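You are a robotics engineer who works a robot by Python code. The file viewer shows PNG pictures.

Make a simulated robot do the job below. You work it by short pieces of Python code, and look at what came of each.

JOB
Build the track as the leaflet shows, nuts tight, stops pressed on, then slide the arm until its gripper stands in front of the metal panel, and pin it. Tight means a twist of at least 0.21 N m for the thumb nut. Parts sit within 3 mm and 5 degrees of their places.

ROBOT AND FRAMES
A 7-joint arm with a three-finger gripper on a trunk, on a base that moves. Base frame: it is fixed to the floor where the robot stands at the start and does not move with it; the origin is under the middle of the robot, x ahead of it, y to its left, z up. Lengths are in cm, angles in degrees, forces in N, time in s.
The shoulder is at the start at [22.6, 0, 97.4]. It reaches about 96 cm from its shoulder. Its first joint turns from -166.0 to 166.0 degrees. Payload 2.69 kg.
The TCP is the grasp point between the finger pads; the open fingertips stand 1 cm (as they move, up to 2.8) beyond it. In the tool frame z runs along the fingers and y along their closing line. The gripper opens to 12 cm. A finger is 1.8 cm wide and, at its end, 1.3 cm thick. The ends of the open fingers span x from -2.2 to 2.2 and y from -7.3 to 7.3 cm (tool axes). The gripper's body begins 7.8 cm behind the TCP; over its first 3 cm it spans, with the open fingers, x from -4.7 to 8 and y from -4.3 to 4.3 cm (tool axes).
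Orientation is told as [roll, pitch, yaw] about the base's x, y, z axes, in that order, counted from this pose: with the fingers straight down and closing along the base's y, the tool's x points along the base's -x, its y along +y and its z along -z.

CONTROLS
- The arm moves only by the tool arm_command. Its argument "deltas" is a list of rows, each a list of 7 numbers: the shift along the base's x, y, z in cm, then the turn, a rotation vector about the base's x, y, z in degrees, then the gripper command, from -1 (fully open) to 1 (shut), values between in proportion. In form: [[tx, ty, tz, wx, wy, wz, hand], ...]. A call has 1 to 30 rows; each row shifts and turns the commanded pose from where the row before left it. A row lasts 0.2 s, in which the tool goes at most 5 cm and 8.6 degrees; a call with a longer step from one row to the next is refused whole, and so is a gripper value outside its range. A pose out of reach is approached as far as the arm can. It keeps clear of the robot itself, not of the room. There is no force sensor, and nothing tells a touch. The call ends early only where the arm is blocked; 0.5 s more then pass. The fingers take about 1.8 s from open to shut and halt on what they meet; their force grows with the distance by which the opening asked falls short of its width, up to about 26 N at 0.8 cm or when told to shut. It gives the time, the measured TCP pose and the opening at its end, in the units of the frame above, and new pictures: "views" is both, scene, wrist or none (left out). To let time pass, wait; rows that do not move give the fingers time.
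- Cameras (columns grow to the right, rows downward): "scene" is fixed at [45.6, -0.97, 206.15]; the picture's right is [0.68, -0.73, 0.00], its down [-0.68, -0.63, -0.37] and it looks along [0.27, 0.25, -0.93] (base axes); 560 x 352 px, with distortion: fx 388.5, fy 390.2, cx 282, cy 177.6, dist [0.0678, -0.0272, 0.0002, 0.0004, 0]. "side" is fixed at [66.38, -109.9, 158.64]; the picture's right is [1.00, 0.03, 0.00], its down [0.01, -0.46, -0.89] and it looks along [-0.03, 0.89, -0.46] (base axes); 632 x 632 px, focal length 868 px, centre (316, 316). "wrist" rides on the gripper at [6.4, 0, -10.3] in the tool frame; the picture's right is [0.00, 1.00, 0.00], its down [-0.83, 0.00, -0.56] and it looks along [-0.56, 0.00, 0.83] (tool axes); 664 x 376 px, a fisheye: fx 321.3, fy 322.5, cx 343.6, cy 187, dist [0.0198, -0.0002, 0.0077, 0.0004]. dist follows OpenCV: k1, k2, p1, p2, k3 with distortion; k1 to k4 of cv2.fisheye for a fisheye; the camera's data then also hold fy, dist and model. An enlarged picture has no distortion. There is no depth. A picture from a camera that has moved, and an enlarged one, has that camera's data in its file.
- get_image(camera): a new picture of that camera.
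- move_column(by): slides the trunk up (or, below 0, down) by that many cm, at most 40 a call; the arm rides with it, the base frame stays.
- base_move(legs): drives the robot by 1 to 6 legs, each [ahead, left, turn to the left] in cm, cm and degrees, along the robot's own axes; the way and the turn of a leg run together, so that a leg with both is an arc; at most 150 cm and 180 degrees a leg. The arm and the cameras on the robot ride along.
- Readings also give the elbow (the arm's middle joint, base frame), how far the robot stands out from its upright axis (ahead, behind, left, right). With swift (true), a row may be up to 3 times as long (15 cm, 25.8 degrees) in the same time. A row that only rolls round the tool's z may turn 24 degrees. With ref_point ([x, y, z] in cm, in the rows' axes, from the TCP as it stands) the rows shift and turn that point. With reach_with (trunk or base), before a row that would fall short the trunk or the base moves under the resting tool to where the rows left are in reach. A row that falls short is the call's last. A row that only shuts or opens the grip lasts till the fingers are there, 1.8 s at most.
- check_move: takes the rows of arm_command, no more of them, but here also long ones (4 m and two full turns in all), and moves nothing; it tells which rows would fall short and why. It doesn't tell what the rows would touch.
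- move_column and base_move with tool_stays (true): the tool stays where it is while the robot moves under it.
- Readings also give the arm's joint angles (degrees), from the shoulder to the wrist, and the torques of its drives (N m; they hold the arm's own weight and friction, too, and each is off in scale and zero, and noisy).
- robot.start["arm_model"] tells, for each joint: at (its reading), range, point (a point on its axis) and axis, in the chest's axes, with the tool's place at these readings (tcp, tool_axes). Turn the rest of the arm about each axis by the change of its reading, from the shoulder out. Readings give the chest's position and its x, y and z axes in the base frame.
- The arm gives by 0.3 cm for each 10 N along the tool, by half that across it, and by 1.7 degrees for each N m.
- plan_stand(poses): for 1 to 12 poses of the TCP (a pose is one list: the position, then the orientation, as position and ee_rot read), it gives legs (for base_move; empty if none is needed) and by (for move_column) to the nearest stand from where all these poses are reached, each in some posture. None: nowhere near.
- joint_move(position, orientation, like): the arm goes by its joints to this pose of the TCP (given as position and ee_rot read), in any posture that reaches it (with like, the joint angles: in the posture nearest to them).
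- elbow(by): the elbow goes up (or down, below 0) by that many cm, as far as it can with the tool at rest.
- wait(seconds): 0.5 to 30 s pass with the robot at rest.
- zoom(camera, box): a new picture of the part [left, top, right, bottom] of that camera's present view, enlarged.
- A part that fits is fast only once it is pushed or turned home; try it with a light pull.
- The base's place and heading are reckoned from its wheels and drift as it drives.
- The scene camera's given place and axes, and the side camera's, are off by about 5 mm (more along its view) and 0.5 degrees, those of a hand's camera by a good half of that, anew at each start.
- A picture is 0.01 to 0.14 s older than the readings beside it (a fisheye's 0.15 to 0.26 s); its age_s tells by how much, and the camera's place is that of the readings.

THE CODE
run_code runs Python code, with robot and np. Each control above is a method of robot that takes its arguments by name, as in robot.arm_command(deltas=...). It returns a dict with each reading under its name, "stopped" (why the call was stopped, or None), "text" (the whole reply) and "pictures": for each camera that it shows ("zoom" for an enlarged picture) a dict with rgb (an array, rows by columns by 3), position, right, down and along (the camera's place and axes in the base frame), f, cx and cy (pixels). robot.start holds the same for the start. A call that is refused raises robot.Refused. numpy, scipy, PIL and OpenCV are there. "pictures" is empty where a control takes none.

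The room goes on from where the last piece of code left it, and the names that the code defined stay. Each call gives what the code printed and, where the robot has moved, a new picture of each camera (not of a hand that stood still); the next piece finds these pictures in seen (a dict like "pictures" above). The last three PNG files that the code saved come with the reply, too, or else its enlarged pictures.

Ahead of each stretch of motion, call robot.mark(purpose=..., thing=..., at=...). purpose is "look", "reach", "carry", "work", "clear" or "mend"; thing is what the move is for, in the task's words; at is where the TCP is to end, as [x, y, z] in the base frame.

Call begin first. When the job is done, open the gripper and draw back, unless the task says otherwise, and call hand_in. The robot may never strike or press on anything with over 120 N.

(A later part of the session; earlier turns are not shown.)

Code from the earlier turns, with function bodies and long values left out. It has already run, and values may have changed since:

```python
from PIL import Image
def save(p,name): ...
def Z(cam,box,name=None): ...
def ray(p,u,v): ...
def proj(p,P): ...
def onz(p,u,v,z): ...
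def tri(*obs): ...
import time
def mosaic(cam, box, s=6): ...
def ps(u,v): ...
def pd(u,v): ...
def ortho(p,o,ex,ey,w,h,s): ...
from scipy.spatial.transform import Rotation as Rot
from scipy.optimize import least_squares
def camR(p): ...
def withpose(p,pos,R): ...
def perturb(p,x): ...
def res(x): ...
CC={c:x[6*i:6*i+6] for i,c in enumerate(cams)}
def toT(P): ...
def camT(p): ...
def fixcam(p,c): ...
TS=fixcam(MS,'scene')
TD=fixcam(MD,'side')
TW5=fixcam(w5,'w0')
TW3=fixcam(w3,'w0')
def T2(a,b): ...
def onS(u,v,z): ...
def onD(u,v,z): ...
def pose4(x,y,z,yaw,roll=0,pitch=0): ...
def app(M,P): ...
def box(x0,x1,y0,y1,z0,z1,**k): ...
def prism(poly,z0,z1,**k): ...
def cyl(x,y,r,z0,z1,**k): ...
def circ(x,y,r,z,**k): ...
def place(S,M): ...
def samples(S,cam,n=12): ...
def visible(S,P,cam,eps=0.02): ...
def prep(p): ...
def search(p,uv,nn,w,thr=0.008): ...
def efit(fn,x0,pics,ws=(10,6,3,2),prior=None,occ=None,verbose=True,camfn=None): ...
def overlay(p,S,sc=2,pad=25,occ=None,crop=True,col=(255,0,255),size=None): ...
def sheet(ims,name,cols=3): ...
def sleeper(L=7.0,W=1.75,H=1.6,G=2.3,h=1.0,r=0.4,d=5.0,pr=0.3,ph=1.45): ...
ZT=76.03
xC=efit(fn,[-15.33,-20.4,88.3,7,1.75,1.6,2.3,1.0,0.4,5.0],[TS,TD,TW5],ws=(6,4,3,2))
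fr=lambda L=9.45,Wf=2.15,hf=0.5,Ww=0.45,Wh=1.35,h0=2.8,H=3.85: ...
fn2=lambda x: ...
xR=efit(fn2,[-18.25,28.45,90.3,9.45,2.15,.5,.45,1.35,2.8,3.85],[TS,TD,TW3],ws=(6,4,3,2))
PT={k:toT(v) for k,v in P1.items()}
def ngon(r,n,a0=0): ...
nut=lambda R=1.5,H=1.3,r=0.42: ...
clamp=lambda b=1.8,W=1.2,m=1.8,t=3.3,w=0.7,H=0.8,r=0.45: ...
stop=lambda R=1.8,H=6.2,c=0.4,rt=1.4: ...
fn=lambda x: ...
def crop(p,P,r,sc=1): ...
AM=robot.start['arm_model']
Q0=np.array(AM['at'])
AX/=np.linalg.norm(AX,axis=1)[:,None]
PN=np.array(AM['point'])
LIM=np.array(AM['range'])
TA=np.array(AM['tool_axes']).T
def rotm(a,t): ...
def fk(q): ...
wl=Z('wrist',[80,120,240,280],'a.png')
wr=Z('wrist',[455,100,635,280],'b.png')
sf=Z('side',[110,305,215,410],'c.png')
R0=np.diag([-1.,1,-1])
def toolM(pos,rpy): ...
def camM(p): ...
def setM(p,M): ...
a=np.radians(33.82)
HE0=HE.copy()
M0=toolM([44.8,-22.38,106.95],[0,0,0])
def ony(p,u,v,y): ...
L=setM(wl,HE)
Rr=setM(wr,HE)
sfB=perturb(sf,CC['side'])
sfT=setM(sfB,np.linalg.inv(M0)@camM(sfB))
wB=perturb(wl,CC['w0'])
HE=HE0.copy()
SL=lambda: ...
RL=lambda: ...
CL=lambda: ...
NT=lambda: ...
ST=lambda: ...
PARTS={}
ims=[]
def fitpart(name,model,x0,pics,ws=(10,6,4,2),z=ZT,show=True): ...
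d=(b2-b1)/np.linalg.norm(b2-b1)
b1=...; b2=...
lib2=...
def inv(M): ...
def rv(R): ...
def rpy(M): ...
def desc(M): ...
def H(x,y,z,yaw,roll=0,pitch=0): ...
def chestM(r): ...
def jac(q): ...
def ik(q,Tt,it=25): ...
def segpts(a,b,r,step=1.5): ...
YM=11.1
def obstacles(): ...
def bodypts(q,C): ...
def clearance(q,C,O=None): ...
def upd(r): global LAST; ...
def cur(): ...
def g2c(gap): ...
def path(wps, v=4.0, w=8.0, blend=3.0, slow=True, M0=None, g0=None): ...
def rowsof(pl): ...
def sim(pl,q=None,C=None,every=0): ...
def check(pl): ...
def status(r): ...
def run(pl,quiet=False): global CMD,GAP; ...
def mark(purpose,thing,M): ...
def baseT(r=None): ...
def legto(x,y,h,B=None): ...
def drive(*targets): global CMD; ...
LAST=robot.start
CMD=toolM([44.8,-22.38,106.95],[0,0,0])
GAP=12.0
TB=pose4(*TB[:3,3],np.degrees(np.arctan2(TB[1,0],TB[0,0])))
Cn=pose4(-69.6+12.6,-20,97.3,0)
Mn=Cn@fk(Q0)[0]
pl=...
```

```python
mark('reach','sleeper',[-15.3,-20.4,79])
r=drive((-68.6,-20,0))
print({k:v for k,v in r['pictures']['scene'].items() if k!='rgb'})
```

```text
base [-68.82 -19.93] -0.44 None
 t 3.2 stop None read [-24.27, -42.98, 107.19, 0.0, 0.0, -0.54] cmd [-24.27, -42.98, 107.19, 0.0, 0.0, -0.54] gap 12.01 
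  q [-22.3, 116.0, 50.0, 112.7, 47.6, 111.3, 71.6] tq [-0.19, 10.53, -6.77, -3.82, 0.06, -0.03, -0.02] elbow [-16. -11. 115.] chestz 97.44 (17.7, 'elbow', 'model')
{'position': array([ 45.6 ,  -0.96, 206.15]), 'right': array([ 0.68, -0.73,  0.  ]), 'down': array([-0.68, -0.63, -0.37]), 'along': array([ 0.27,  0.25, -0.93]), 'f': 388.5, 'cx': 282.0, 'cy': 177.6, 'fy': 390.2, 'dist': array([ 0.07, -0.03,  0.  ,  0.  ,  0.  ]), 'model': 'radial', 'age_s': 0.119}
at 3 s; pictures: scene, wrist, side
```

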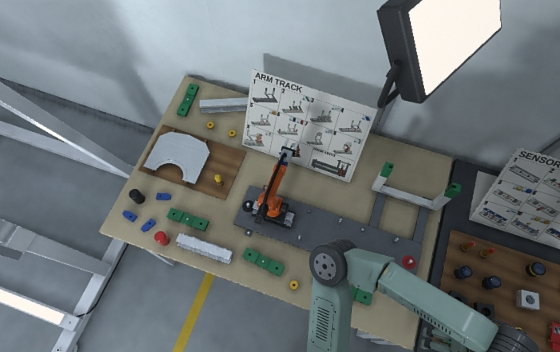

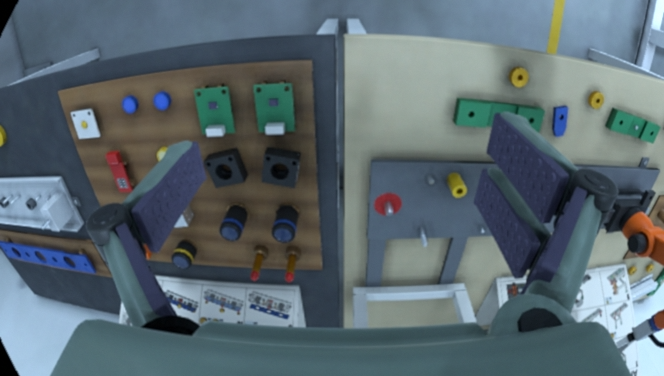

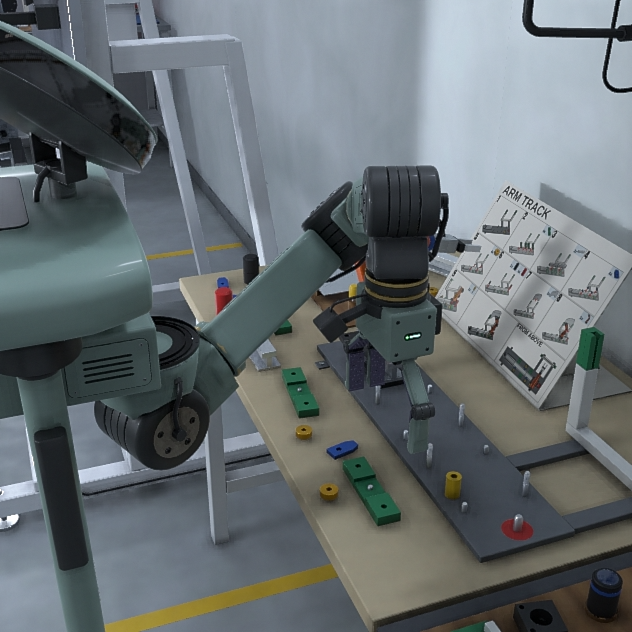

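```python
SY=[0,-11,-19,-30]; SX=[-5,5,-5,5]
ZT=76.0
def board(zp=77.2,zs=81.42,zg=78.62,sx=-4.8,sy=-26.15,sz=80.62,ry=-36.0,rz=79.6,rd=2.0,by=20.0,cov=()):
    S=[]
    for i in range(4):
        z0=zp if i not in cov else 78.8
        S+=[cyl(SX[i],SY[i],0.395,z0+.1,zs-.25,e='v'),circ(SX[i],SY[i],0.3,zs,n=12)]
        if i not in cov: S+=[cyl(-SX[i],SY[i],0.395,zp+.1,zg-.25,e='v'),circ(-SX[i],SY[i],0.3,zg,n=12)]
    S+=[cyl(sx,sy,1.095,zp,sz,e='tv'),circ(sx,sy,0.5,sz),cyl(0,ry,0.6,zp+.1,rz-.3,e='v'),circ(0,ry,0.4,rz,n=12),circ(0,ry,rd,zp+0.01)]
    return S
pn=['A','B','C','D','rail1']; md=[SL,SL,SL,SL,RL]
def fn(x):
    S=board(*x[12:21])
    for i in range(5): S+=place(md[i](),pose4(*x[21+3*i:23+3*i],ZT,x[23+3*i]))
    return S
x0=np.r_[np.zeros(12),[77.2,81.42,78.62,-4.8,-26.15,80.62,-36,79.6,2.0],np.concatenate([PARTS[k] for k in pn])]
t0=time.time()
x=efit(fn,x0,[TS,TD],ws=(5,3,2),camfn=lambda x,i,p:perturb(p,x[6*i:6*i+6]),prior=np.r_[np.ones(12)*.5,[.01],np.ones(8),np.ones(15)*2]); print(time.time()-t0)
xb=x
TS2=perturb(TS,x[:6]);TD2=perturb(TD,x[6:12])
sheet([overlay(TS2,board(*x[12:21]),size=900),overlay(TD2,board(*x[12:21]),size=900)],'a.png',2)
```

```text
n [1419, 1367] med 0.25 x [0.097, -0.4, 0.184, 0.142, 0.081, 0.052, 0.021, -0.249, 0.133, -0.003, 0.03, 0.049, 77.201, 81.426, 78.613, -4.807, -26.153, 80.623, -36.002, 79.601, 2.188, -11.295, 38.268, 89.775, -16.018, 8.783, 83.306, -15.36, -20.43, 88.452, 32.456, 58.544, 3.02, -18.306, 28.538, 90.346]
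21.135987520217896
at 3 s; pictures: a.png
```

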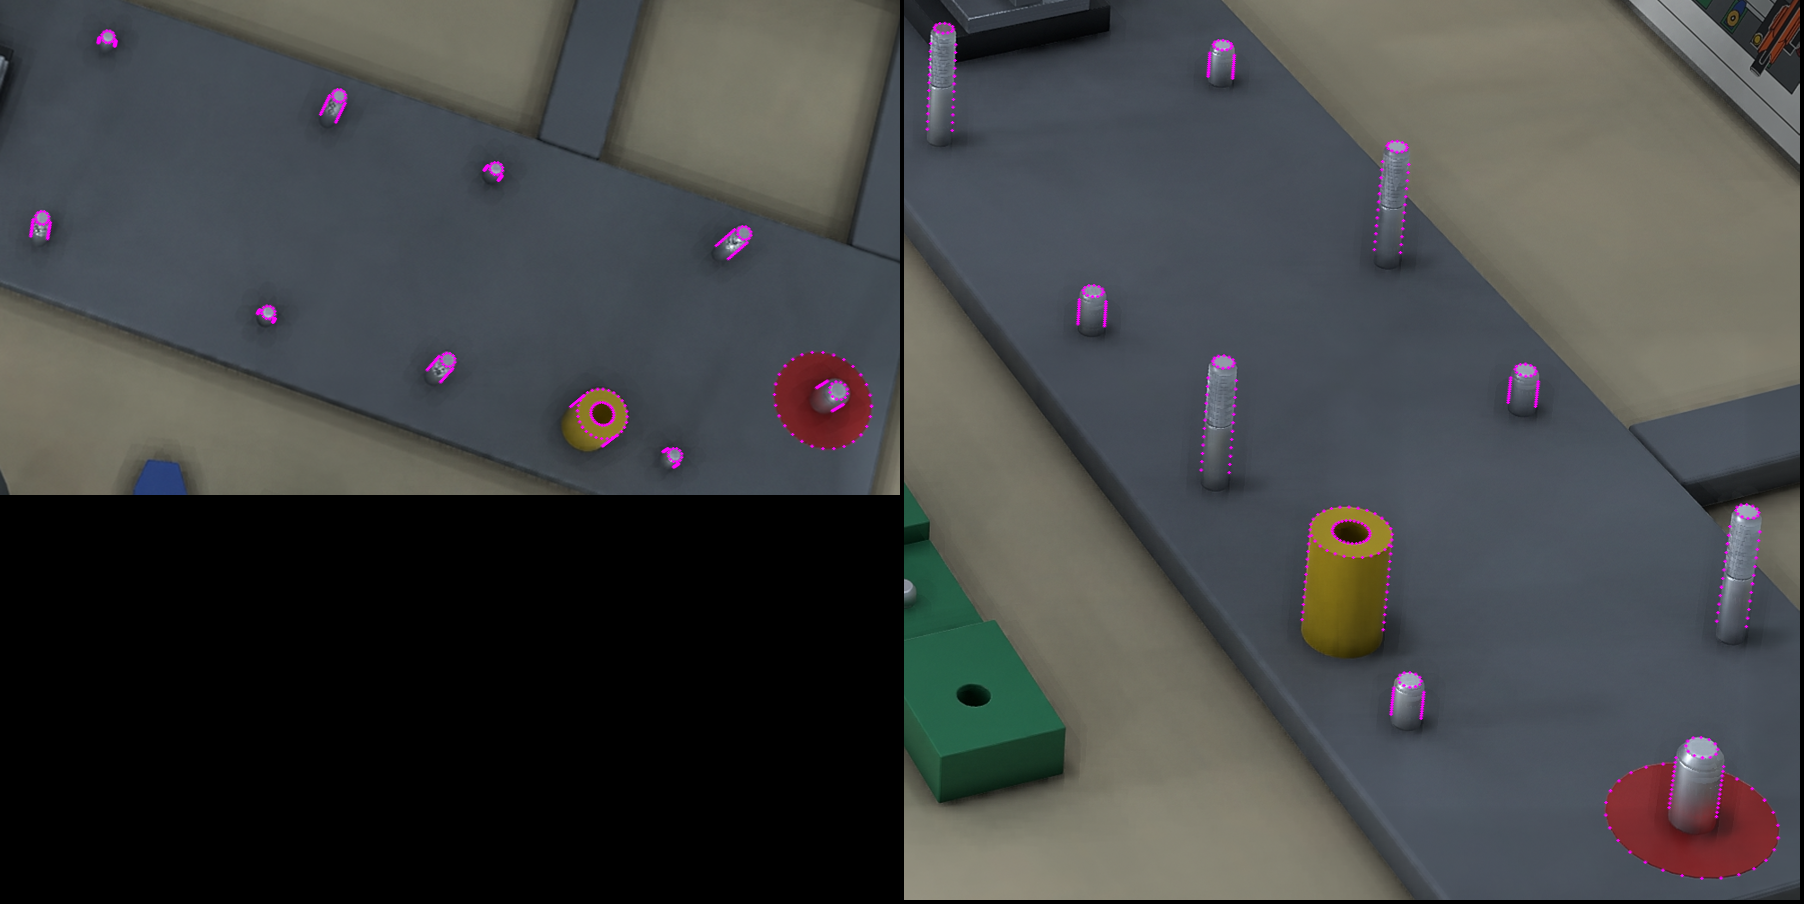

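```python
TS,TD=TS2,TD2
ims=[]
MODEL={**{k:SL for k in 'ABCD'},'rail1':RL,'rail2':RL,**{f'c{i}':CL for i in(1,2,3,4)},**{f'n{i}':NT for i in(1,2,3,4)},'red':ST,'black':ST}
for k in PARTS:
    if k in pn: PARTS[k]=xb[21+3*pn.index(k):24+3*pn.index(k)]
    else: fitpart(k,MODEL[k],PARTS[k],[TD] if k=='n2' else [TS] if k=='c4' else [TS,TD],ws=(4,3,2),show=False)
POSE={k:pose4(x[0],x[1],ZT,x[2]) for k,x in PARTS.items()}
lib3=r'''
COV=[]
def BOARD(): return board(77.2,81.42,78.61,-4.8,-26.15,80.62,-36,79.6,2.19,cov=COV)
def fixedrail(): return [box(-2.19,2.19,4.05,17.9,78.2,78.77,e='t'),box(-1.38,1.38,4.05,17.9,80.8,81.99,e='tv'),box(-.48,.48,4.05,17.9,78.77,80.8,occ=1),box(-3.3,3.3,6.2+YM-11.1,16+YM-11.1,80,90,occ=1),box(-9,19,8.5+YM-11.1,13.7+YM-11.1,90,104,occ=1)]
def world(skip=()):
    S=BOARD()+fixedrail()
    for k,M in POSE.items():
        if k not in skip: S+=place(MODEL[k](),M)
    return S
def ext(gap): return 2.8-(5.5-np.sqrt(5.5**2-(gap/2+0.9-2.83)**2))
def handocc(gap,body=False):
    h=gap/2; e=ext(gap); S=[]
    for x0,x1,s in((-.95,.95,-1),(.35,2.25,1),(-2.25,-.35,1)):
        y=sorted([s*(h-.03),s*(h+1.4)]); S.append(box(x0,x1,*y,e-5,e+.05,occ=1))
        y=sorted([s*(h-.03),s*(h+2)]); S.append(box(x0-.3,x1+.3,*y,e-6.8,e-4.7,occ=1))
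        y=sorted([s*(min(h,1.8)),s*max(h+2,4)]); S.append(box(x0,x1,*y,-8,e-6,occ=1))
    S.append(box(-4.7,3.1,-4.4,4.4,-14,-7.7,occ=1)); return S
def fz(cam,P,half=None):
    T0=TS if cam=='scene' else TD; base=dict(robot.start['pictures'][cam]); base=setM(base,camM(T0)); u,v=proj(base,np.array(P,float))
    W,Hh=(560,352) if cam=='scene' else (632,632); hw=half or W/12; hh=hw*(350/560 if cam=='scene' else 1)
    u=np.clip(u,hw,W-hw); v=np.clip(v,hh,Hh-hh); return setM(Z(cam,[u-hw,v-hh,u+hw,v+hh]),camM(T0))
def wz(box,M=None): return setM(Z('wrist',box),(cur() if M is None else M)@HE)
def wat(P,half=56,M=None):
    M=cur() if M is None else M; base=setM(dict(robot.start['pictures']['wrist']),M@HE); u,v=proj(base,np.array(P,float))
    u=np.clip(u,half,664-half); v=np.clip(v,half,376-half); return wz([u-half,v-half,u+half,v+half],M)
def dM(M,x):
    N=M.copy(); N[:3,3]+=x[:3]; N[:3,:3]=Rot.from_rotvec(np.radians(x[3:6])).as_matrix()@M[:3,:3]; return N
def near(S,p,m=40):
    o=[]; Hh,W=p['rgb'].shape[:2]
    for s in S:
        if s.get('occ'): o.append(s); continue
        P=samples([s],p['position'],4)[0]; uv=proj(p,P); f=(P-p['position'])@p['along']>0.5
        if (f&(uv[:,0]>-m)&(uv[:,0]<W+m)&(uv[:,1]>-m)&(uv[:,1]<Hh+m)).any(): o.append(s)
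    return o
def locate(pics,S,M=None,ws=(14,8,4,2),prior=(1,1,.3,.3,.3,.7),gap=None,extra=None,verbose=False):
    # hand pose from wrist pictures of a still scene S
    M=cur() if M is None else M; gap=LAST['finger_gap'] if gap is None else gap
    pics=[setM(p,M@HE) for p in pics]; keep=set()
    for p in pics: keep|={id(s) for s in near(S,p)}
    S=[s for s in S if id(s) in keep]; x=np.zeros(6); loc=handocc(gap)+[dict(s,occ=1) for s in (extra or [])]
    for w in ws:
        Mi=dM(M,x); D=[]; occ=place(loc,Mi); c=(Mi@HE)[:3,3]
        P,T=samples(S,c); v=visible(S+occ,P,c)
        for p0 in pics:
            prep(p0); p=setM(p0,Mi@HE); vv=v&((P-c)@p['along']>0.5); Pv=P[vv]
            uv=proj(p,Pv); t=proj(p,Pv+T[vv]*0.01)-uv; t/=np.linalg.norm(t,axis=1)[:,None]+1e-12; nn=np.stack([-t[:,1],t[:,0]],1)
            off,ok=search(p0,uv,nn,w); D.append((p0,Pv[ok],(uv+off[:,None]*nn)[ok],nn[ok]))
        def r(x):
            C=dM(M,x)@HE; return np.concatenate([((proj(setM(p0,C),Pv)-q)*nn).sum(1) for p0,Pv,q,nn in D])
        fs=max(w/5,.6)
        def rr(x):
            e=r(x); return np.r_[np.sign(e)*fs*np.sqrt(np.log1p((e/fs)**2)),x/np.array(prior)*3]
        x=least_squares(rr,x,max_nfev=30).x
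    e=r(x); Mi=dM(M,x); print('  loc n',[len(d[1]) for d in D],'med',round(float(np.median(np.abs(e))),2),'dx',x.round(2),'->',desc(Mi))
    return Mi,[setM(p,Mi@HE) for p in pics],S
def adopt(M,yaw=True):
    # shift (and turn about z) the table-from-base transform so that the commanded pose maps to the measured one
    global TB
    if yaw:
        a=rv(M[:3,:3]@cur()[:3,:3].T)[2]; TB=pose4(0,0,0,a)@TB
    TB=TB.copy(); TB[:3,3]+=M[:3,3]-cur()[:3,3]
def show(pics,S,M=None,name='a.png',cols=2,size=664,gap=None):
    occ=place(handocc(LAST['finger_gap'] if gap is None else gap),cur() if M is None else M)
    sheet([overlay(p,S,crop=False,occ=occ,size=size) for p in pics],name,cols)
'''
exec(lib3)
pics=[wz([360,50,560,250]),wz([500,60,664,224])]
M,pics,S=locate(pics,world(),ws=(20,12,6,3,2),prior=(2,2,.5,.5,.5,1)); show(pics,S,M)
```

```text
rail2  n [116, 86] med 0.48 x [34.865, 43.772, -66.977]
c1  n [100, 94] med 0.3 x [-15.929, -9.353, 13.326]
c2  n [98, 93] med 0.28 x [-6.752, 50.759, -73.89]
c3  n [91, 79] med 0.31 x [-16.846, 57.013, 78.416]
c4  n [97] med 0.14 x [-16.876, 49.851, 155.166]
n1  n [82, 79] med 0.3 x [-21.331, -18.824, 7.288]
n2  n [81] med 0.74 x [-19.61, -3.21, 12.722]
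n3  n [81, 82] med 0.55 x [25.052, 45.786, 6.156]
n4  n [81, 80] med 0.51 x [24.573, 36.74, 13.41]
red  n [95, 88] med 0.36 x [-20.374, 42.675, -6.257]
black  n [96, 89] med 0.33 x [-10.08, 57.438, -7.543]
  loc n [520, 579] med 0.37 dx [ 0.3   0.06 -0.03 -0.12  0.03  0.51] -> [-23.97, -42.92, 107.17, -0.12, 0.03, -0.04]
at 3 s; pictures: a.png
```

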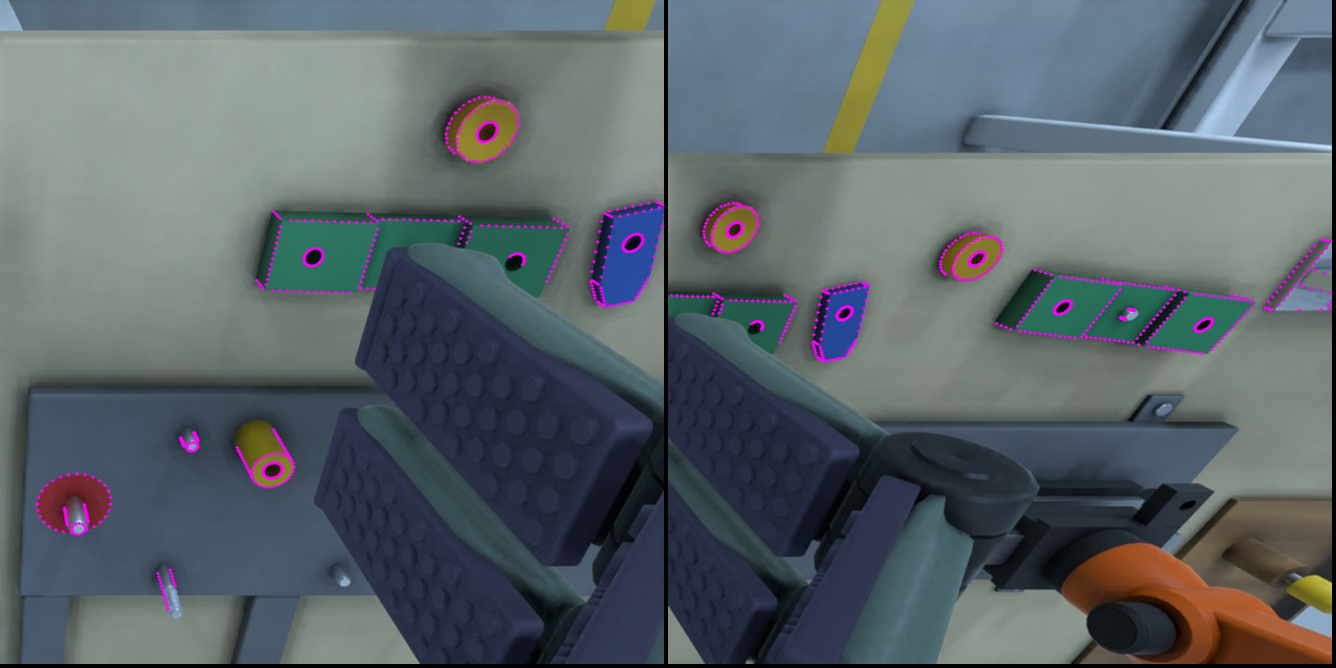

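```python
adopt(M)
x=PARTS['C']; G=H(x[0],x[1],79.0,x[2])
pl=path([(H(x[0],x[1],87,x[2]),4.8),(H(x[0],x[1],82.5,x[2]),4.8,2.5)])
sim(pl); check(pl)
mark('reach','sleeper',G); r=run(pl)
pics=[wz([232,20,456,244]),wz([232,152,456,376]),wz([60,60,284,284]),wz([400,60,624,284])]
M,pics,S=locate(pics,world(),ws=(20,12,6,3,2)); show(pics,S,M,size=500)
sd=fz('side',cur()[:3,3]+[0,0,-1]); save(sd,'b.png')
```

```text
sim rows 15 q [-71.  99.  77. 139.  74.  92.  22.] elbow [-31.  12. 104.] err 0.01 worst (9.1, 'elbow', 'model', 6) end (11.1, 'fore', 'model')
 check: every row is in reach
 t 6.5 stop None read [-15.37, -20.42, 82.48, 0.1, 0.1, 88.56] cmd [-15.36, -20.43, 82.5, 0.0, 0.0, 88.45] gap 4.79 
  q [-71.1, 98.8, 76.9, 138.7, 74.4, 91.8, 22.7] tq [-0.42, 11.01, -8.09, -1.63, -0.11, 0.02, -0.01] elbow [-32.  12. 104.] chestz 97.34 (11.1, 'fore', 'model')
  loc n [28, 97, 129, 9] med 0.32 dx [ 0.06 -0.   -0.01 -0.09 -0.17 -0.11] -> [-15.3, -20.43, 82.49, -0.17, 0.09, 88.34]
at 7 s; pictures: scene, wrist, side, a.png, b.png
```

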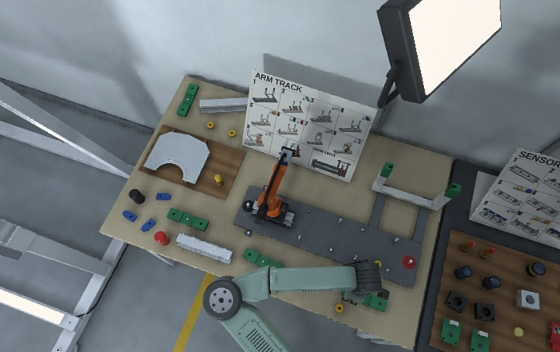

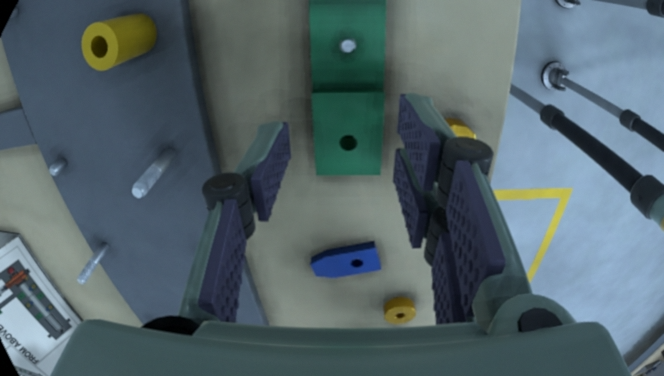

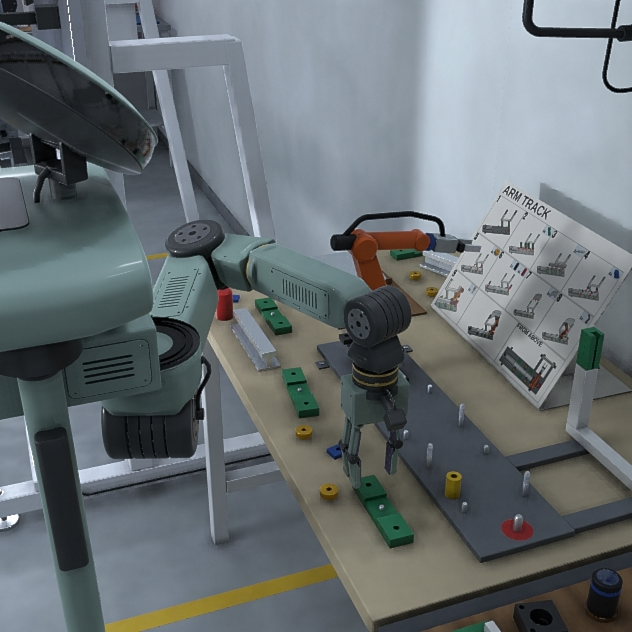

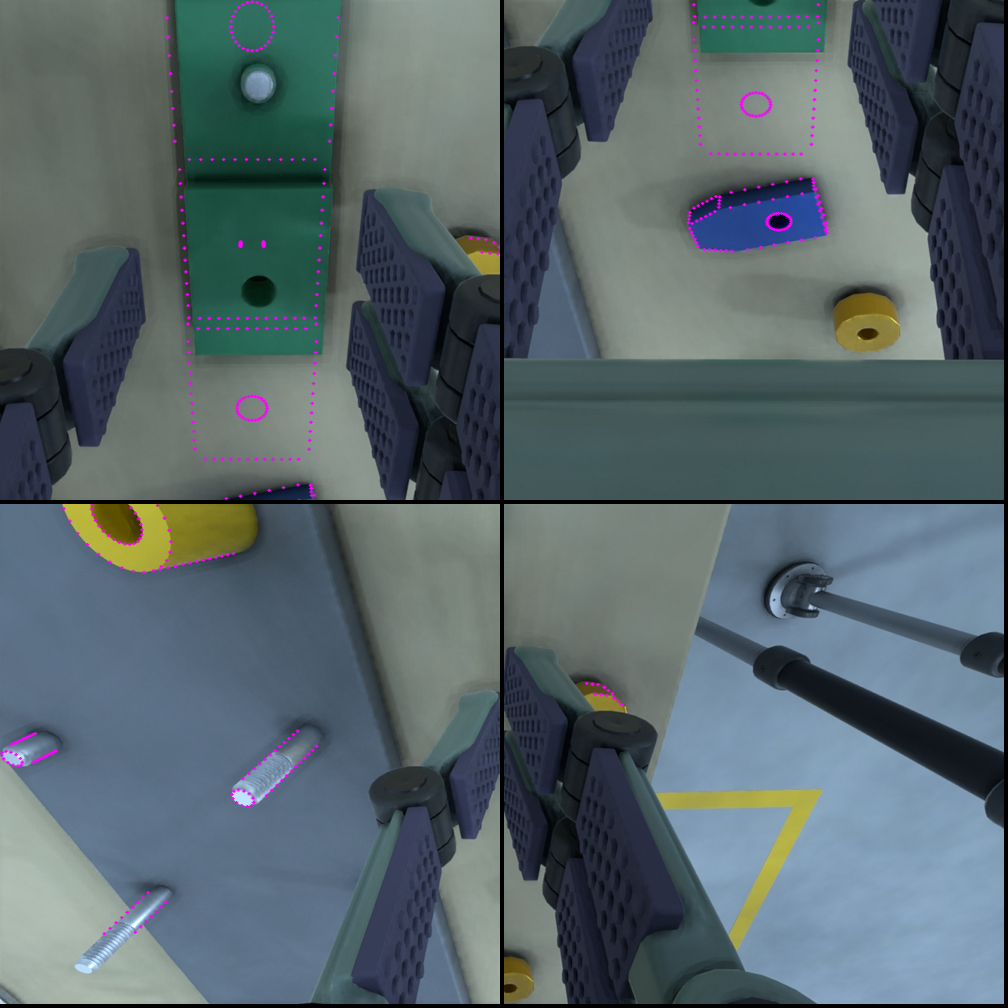

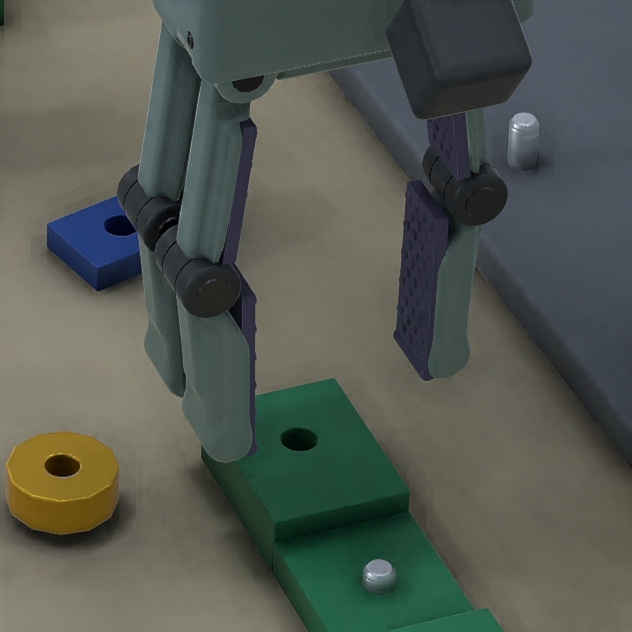

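```python
pics=[wz([232,0,456,224]),wz([232,152,456,376]),wz([40,0,264,224]),wz([20,120,244,344])]
M,pics,S=locate(pics,world(skip=['C']),ws=(8,5,3,2))
sd=fz('side',[-15.3,-24,77],70); ss=fz('scene',[-15.3,-24,77])
ims=[]; fitpart('C',SL,[-15.5,-24.0,88.4],[pics[0],sd],ws=(20,10,5,3,2)); POSE['C']=pose4(*PARTS['C'][:2],ZT,PARTS['C'][2])
L=setM(pics[0],HE); k=664/500
print('tips',[ony(setM(wz([232,20,456,244]),HE),u*k,v*k,y) for u,v,y in[(139,252,-2.4),(145,311,-2.4),(364,192,2.4),(359,257,2.4),(351,304,2.4),(347,361,2.4)]])
ov=setM(seen['scene'],camM(TS)); big=setM(Z('scene',[95,60,470,295]),camM(TS))
sheet([overlay(pics[0],world(),crop=False,size=560),overlay(sd,world(),crop=False,size=560)],'a.png',2)
Image.fromarray(overlay(big,world(),crop=False,sc=2.5)).save('b.png')
```

```text
loc n [5, 95, 174, 85] med 0.29 dx [ 0.05  0.01 -0.01 -0.12 -0.2  -0.13] -> [-15.31, -20.42, 82.49, -0.2, 0.11, 88.32]
C  n [165, 79] med 0.76 x [-15.618, -24.261, 88.697]
tips [array([ 0.85, -2.4 ,  2.7 ]), array([-0.59, -2.4 ,  2.69]), array([2.14, 2.4 , 2.8 ]), array([0.78, 2.4 , 2.61]), array([-0.57,  2.4 ,  3.  ]), array([-2.  ,  2.4 ,  2.76])]
at 7 s; pictures: a.png, b.png
```

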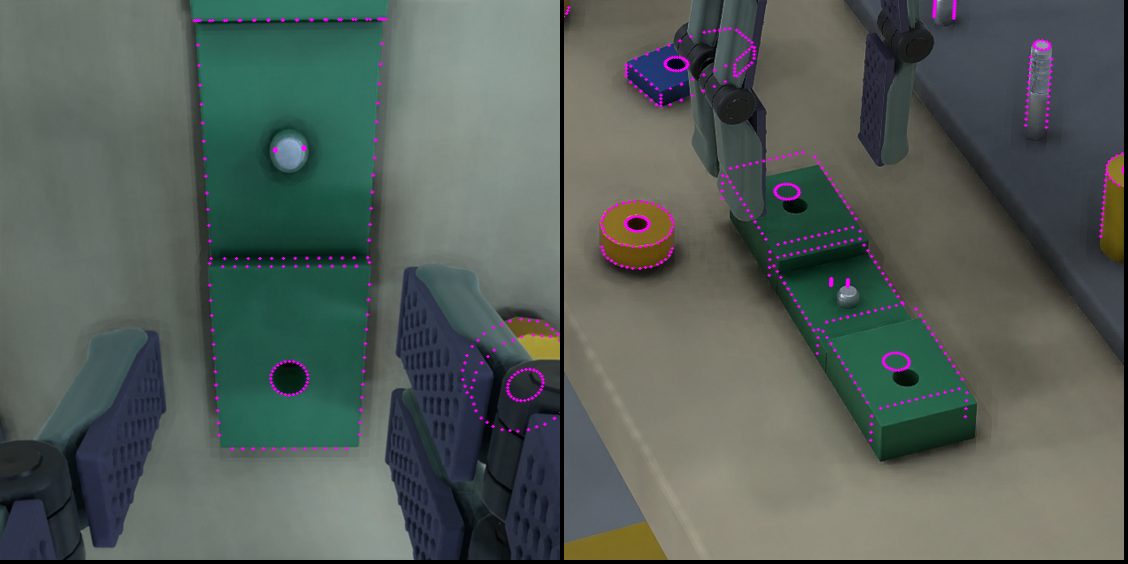

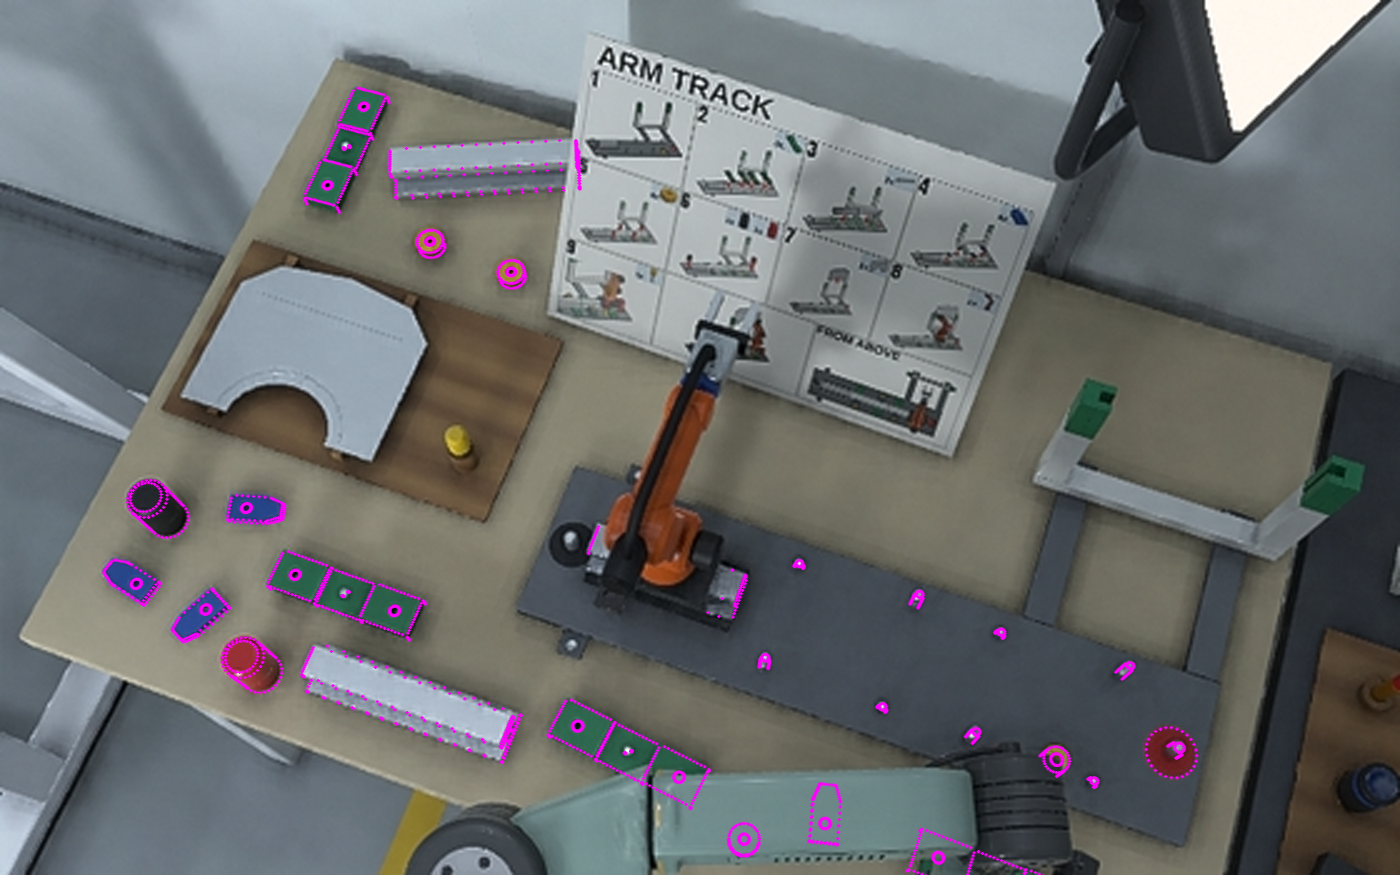

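```python
r=upd(robot.wait(seconds=1.0)); print(r['time_s'])
pics=[wz([232,0,456,224]),wz([232,152,456,376]),wz([40,0,264,224]),wz([20,120,244,344])]
M,pics,S=locate(pics,world(skip=['C']),ws=(8,5,3,2))
sd=fz('side',[-15.3,-24,77],70)
fitpart('C',SL,[-15.65,-25.1,88.7],[sd],ws=(20,10,5,3,2)); POSE['C']=pose4(*PARTS['C'][:2],ZT,PARTS['C'][2])
sheet([overlay(pics[0],world(),crop=False,size=560),overlay(sd,world(),crop=False,size=560)],'a.png',2)
```

```text
7.6
  loc n [4, 93, 172, 79] med 0.28 dx [ 0.06  0.04 -0.03 -0.12 -0.18 -0.11] -> [-15.3, -20.39, 82.47, -0.19, 0.12, 88.35]
C  n [106] med 0.14 x [-15.744, -25.379, 88.892]
at 8 s; pictures: scene, wrist, side, a.png
```

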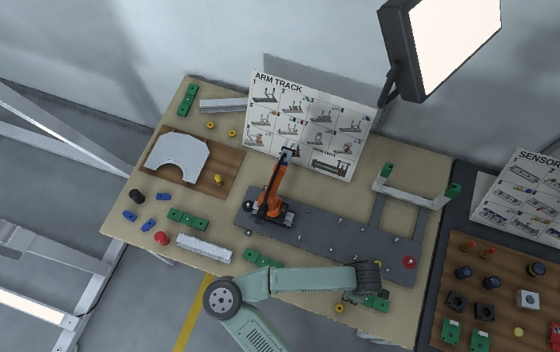

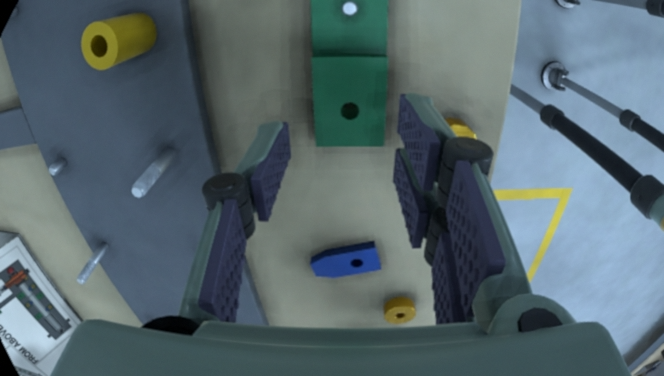

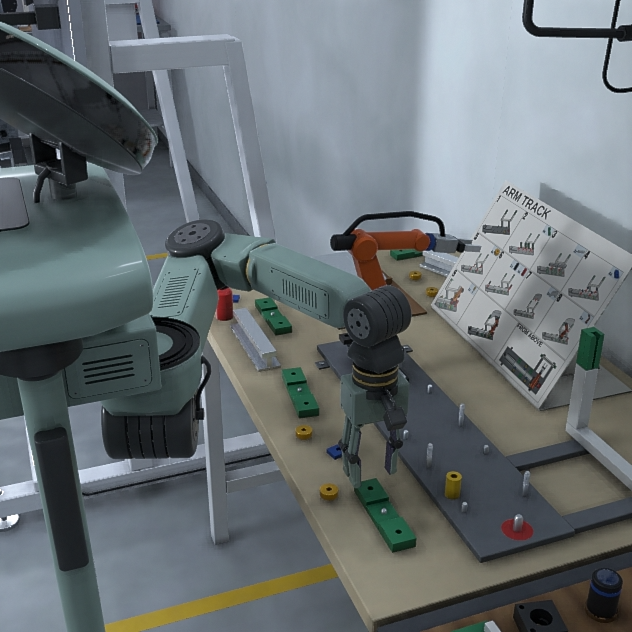

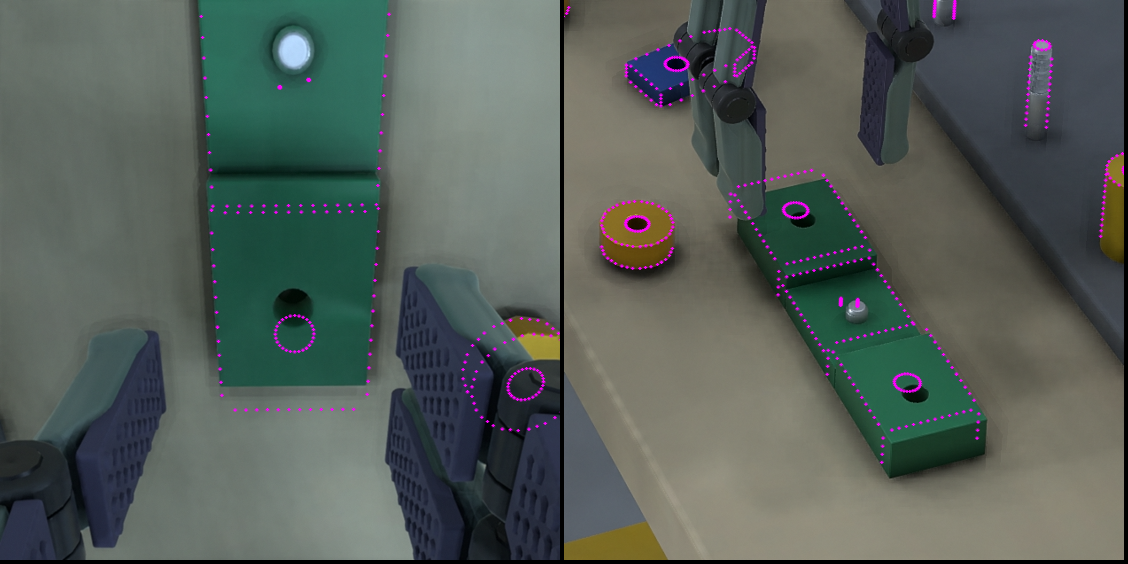

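```python
fitpart('C',SL,[-15.69,-26.05,88.8],[pics[0]],ws=(10,5,3,2)); a=PARTS['C'].copy()
fitpart('C',SL,[-15.69,-26.05,88.8],[sd],ws=(10,5,3,2)); b=PARTS['C'].copy()
assert np.abs(a-b)[:2].max()<0.15
adopt(M,yaw=False); x=a; POSE['C']=pose4(x[0],x[1],ZT,x[2])
G=H(x[0],x[1],78.98,x[2])
pl=path([(H(x[0],x[1],81.3,x[2]),4.8,2.5),(G,4.8,1.2)],blend=2); sim(pl); check(pl)
mark('reach','sleeper',G); run(pl)
pics=[wz([232,0,456,224]),wz([232,152,456,376])]; sd=fz('side',[x[0],x[1],77],56)
sheet([overlay(pics[0],world(),crop=False,size=500),overlay(pics[1],world(),crop=False,size=500),overlay(sd,world(),crop=False,size=500)],'a.png',3)
```

```text
C  n [111] med 0.53 x [-15.625, -26.028, 89.924]
C  n [214] med 0.3 x [-15.753, -26.03, 88.856]
 sim rows 6 q [-60.  99.  84. 140.  79.  87.  11.] elbow [-26.   9. 104.] err 0.0 worst (9.0, 'elbow', 'model', 5) end (9.0, 'elbow', 'model')
 check: every row is in reach
 t 9.1 stop None read [-15.67, -26.08, 78.8, 0.1, 0.0, 89.96] cmd [-15.63, -26.03, 78.98, 0.0, 0.0, 89.92] gap 4.79 
  q [-60.3, 99.4, 83.6, 139.6, 79.0, 87.1, 10.6] tq [-0.33, 10.61, -7.44, -1.08, 0.14, -0.14, 0.07] elbow [-26.   8. 104.] chestz 97.34 (9.0, 'elbow', 'model')
at 9 s; pictures: scene, wrist, side, a.png
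```

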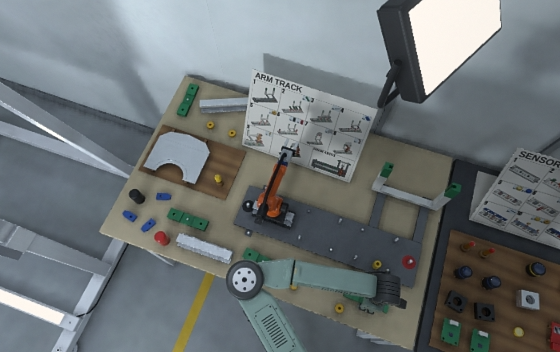

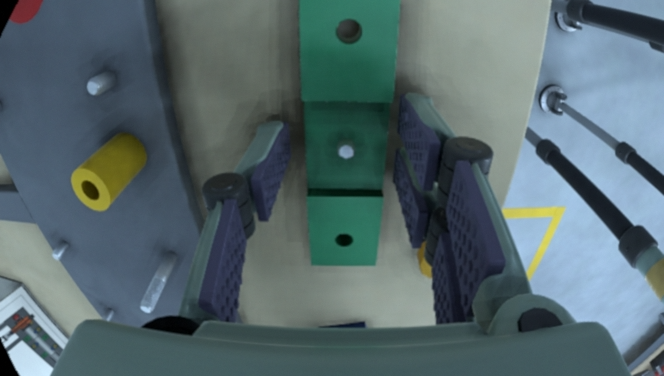

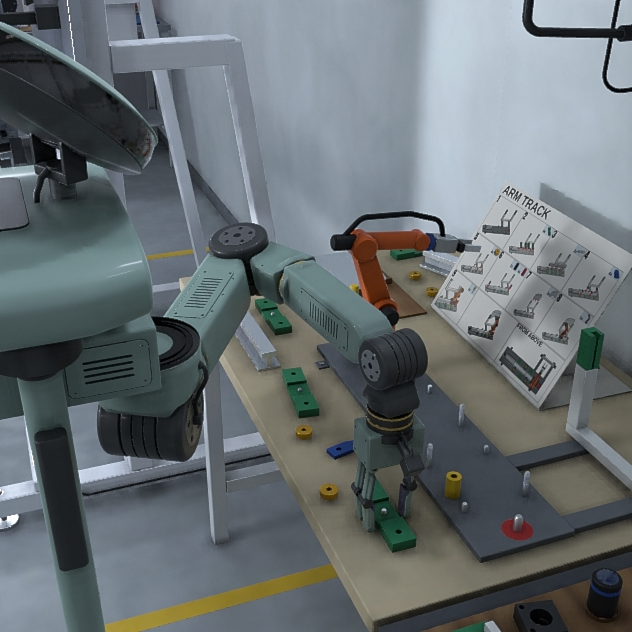

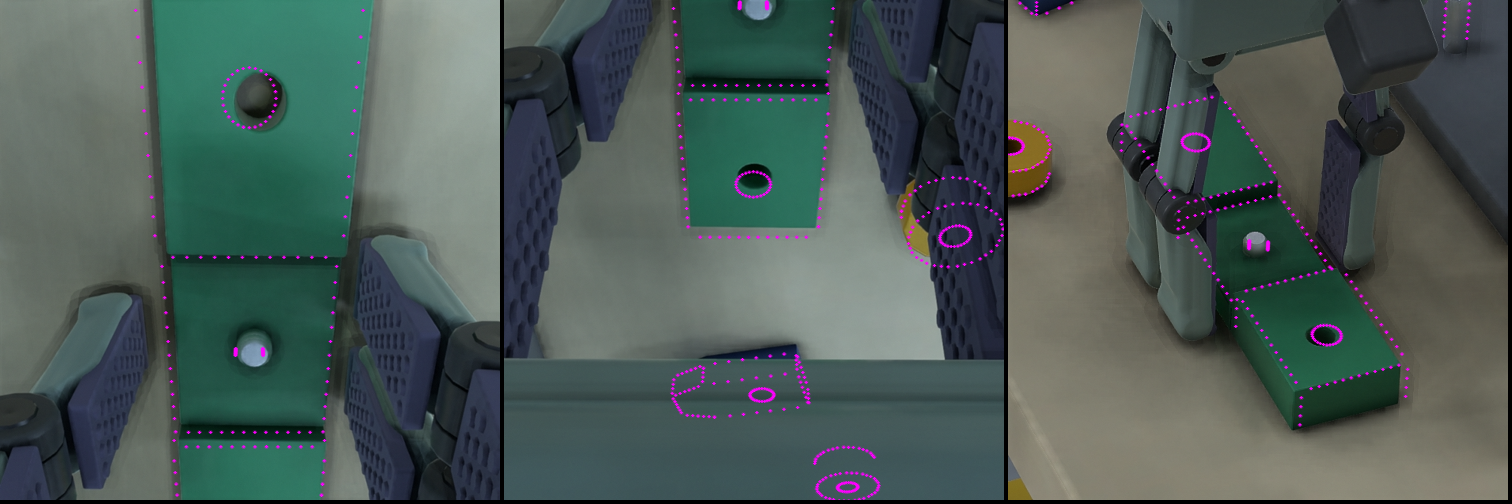

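```python
fitpart('C',SL,[-15.75,-26.03,88.86],[sd],ws=(4,3,2)); POSE['C']=pose4(*PARTS['C'][:2],ZT,PARTS['C'][2])
pics=[wz([232,0,456,224]),wz([232,152,456,376]),wz([40,0,264,224]),wz([20,120,244,344])]
M,pics,S=locate(pics,world(),ws=(14,8,5,3,2))
M,pics,S=locate(pics,world(skip=['C']),M=M,ws=(5,3,2))
def heldfit(pics,model,X0,ws=(16,8,4,2),gap=None,prior=(.5,.5,.5,3,3,3)):
    # pose of a held part in the tool frame
    P=[setM(p,HE) for p in pics]; occ=handocc(LAST['finger_gap'] if gap is None else gap)
    x=efit(lambda x: place(model(),dM(X0,x)),np.zeros(6),P,ws=ws,occ=occ,prior=np.array(prior)/2); return dM(X0,x)
def pdesc(M): return np.r_[M[:3,3],Rot.from_matrix(M[:3,:3]).as_euler('xyz',degrees=True)].round(2).tolist()
show(pics,S,M,size=400,cols=4)
```

```text
C  n [181] med 0.27 x [-15.754, -26.032, 88.886]
  loc n [138, 110, 124, 141] med 0.44 dx [-0.02 -0.12  0.43  0.09 -0.14 -0.06] -> [-15.65, -26.14, 79.41, -0.14, -0.09, 89.87]
  loc n [0, 0, 126, 142] med 0.22 dx [ 0.04  0.03 -0.01  0.04  0.09 -0.06] -> [-15.61, -26.11, 79.4, -0.05, -0.13, 89.81]
at 9 s; pictures: a.png
```

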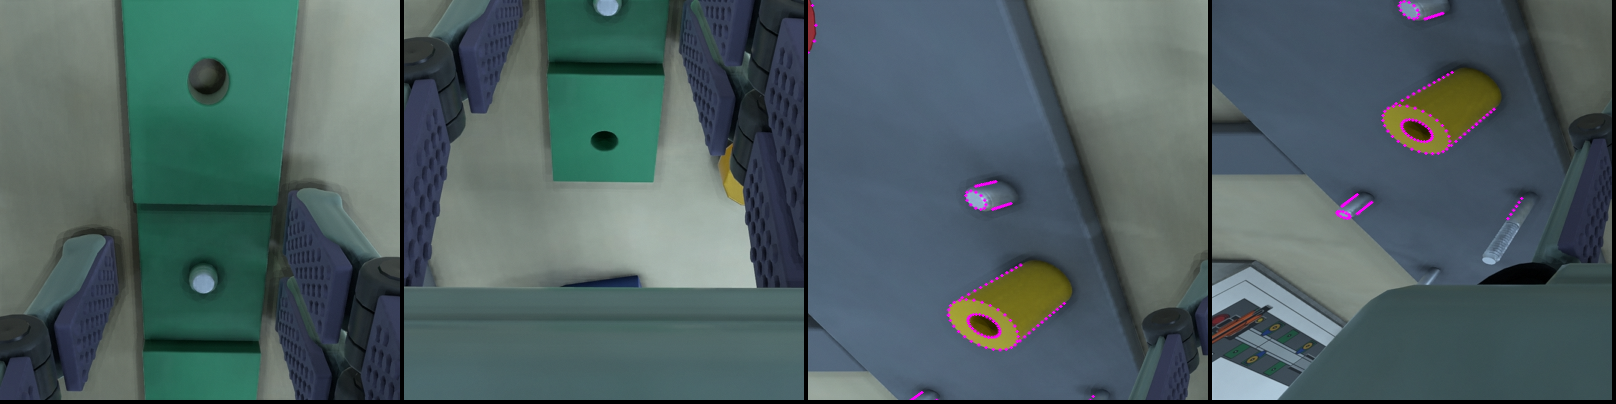

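```python
def grip(gap,quiet=False):
    return run([(cur(),gap)],quiet)
def settle(pl,n=2): return pl+[pl[-1]]*n
r=grip(2.6); assert 3.1<r['finger_gap']<3.8
c=cur()[:3,3]
Hv=H(0,-30,85.2,180)
pl=settle(path([(H(c[0],c[1],84.5,92),None,3),(H(-9,-28,87,135),None),(H(0,-30,86.5,180),None),(Hv,None,1.5)],blend=2)); sim(pl); check(pl)
mark('carry','sleeper',H(0,-30,80.2,180)); del POSE['C']; r=run(pl)
XS=inv(H(0,0,78.98,180))@pose4(0,0,76,0)
hp=[wz([262,0,426,164]),wz([262,140,426,304])]
X=heldfit(hp,SL,XS); print(pdesc(X))
pics=[wz([60,0,300,240]),wz([390,0,630,240]),wz([400,130,640,370]),wz([50,130,290,370])]
M,pics,S=locate(pics,world(),extra=place(SL(),X)); print('sleeper',pdesc(M@X))
sd=fz('side',[0,-30,81],75)
sheet([overlay(setM(p,M@HE),S+place(SL(),M@X),crop=False,size=450,occ=place(handocc(3.5),M)) for p in hp+pics],'a.png',3)
Image.fromarray(overlay(sd,world()+place(SL(),M@X),crop=False,size=800)).save('b.png')
```

```text
t 10.1 stop None read [-15.66, -26.07, 78.84, 0.0, 0.0, 89.96] cmd [-15.63, -26.03, 78.98, 0.0, 0.0, 89.92] gap 3.61 
  q [-60.3, 99.4, 83.6, 139.6, 79.0, 87.1, 10.6] tq [0.26, 11.08, -7.32, -0.44, -0.09, 0.06, 0.04] elbow [-26.   9. 104.] chestz 97.34 (9.0, 'elbow', 'model')
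 sim rows 17 q [-44. 114.  91. 107.  67.  82. -61.] elbow [-20.  -0. 112.] err 0.01 worst (9.3, 'elbow', 'model', 0) end (10.1, 'elbow', 'model')
 check: every row is in reach
 t 13.7 stop None read [0.09, -30.04, 85.19, -0.1, 0.0, 179.86] cmd [0.0, -30.0, 85.2, 0.0, 0.0, 180.0] gap 3.61 
  q [-43.7, 107.5, 86.3, 107.1, 72.3, 88.4, -63.5] tq [0.41, 13.89, -9.65, -1.37, 0.06, -0.13, -0.01] elbow [-19.   1. 109.] chestz 97.48 (7.3, 'elbow', 'model')
  n [80, 108] med 0.46 x [-0.159, -0.034, 0.084, -0.021, -0.075, -0.02]
[-0.16, -0.03, 3.06, 179.98, -0.07, -0.02]
  loc n [179, 53, 42, 265] med 0.29 dx [ 0.07 -0.11  0.04  0.34  0.02 -0.17] -> [0.07, -30.11, 85.24, -0.34, -0.02, 179.83]
sleeper [-0.09, -30.06, 82.18, 0.32, 0.1, -0.15]
at 14 s; pictures: scene, wrist, side, a.png, b.png
```

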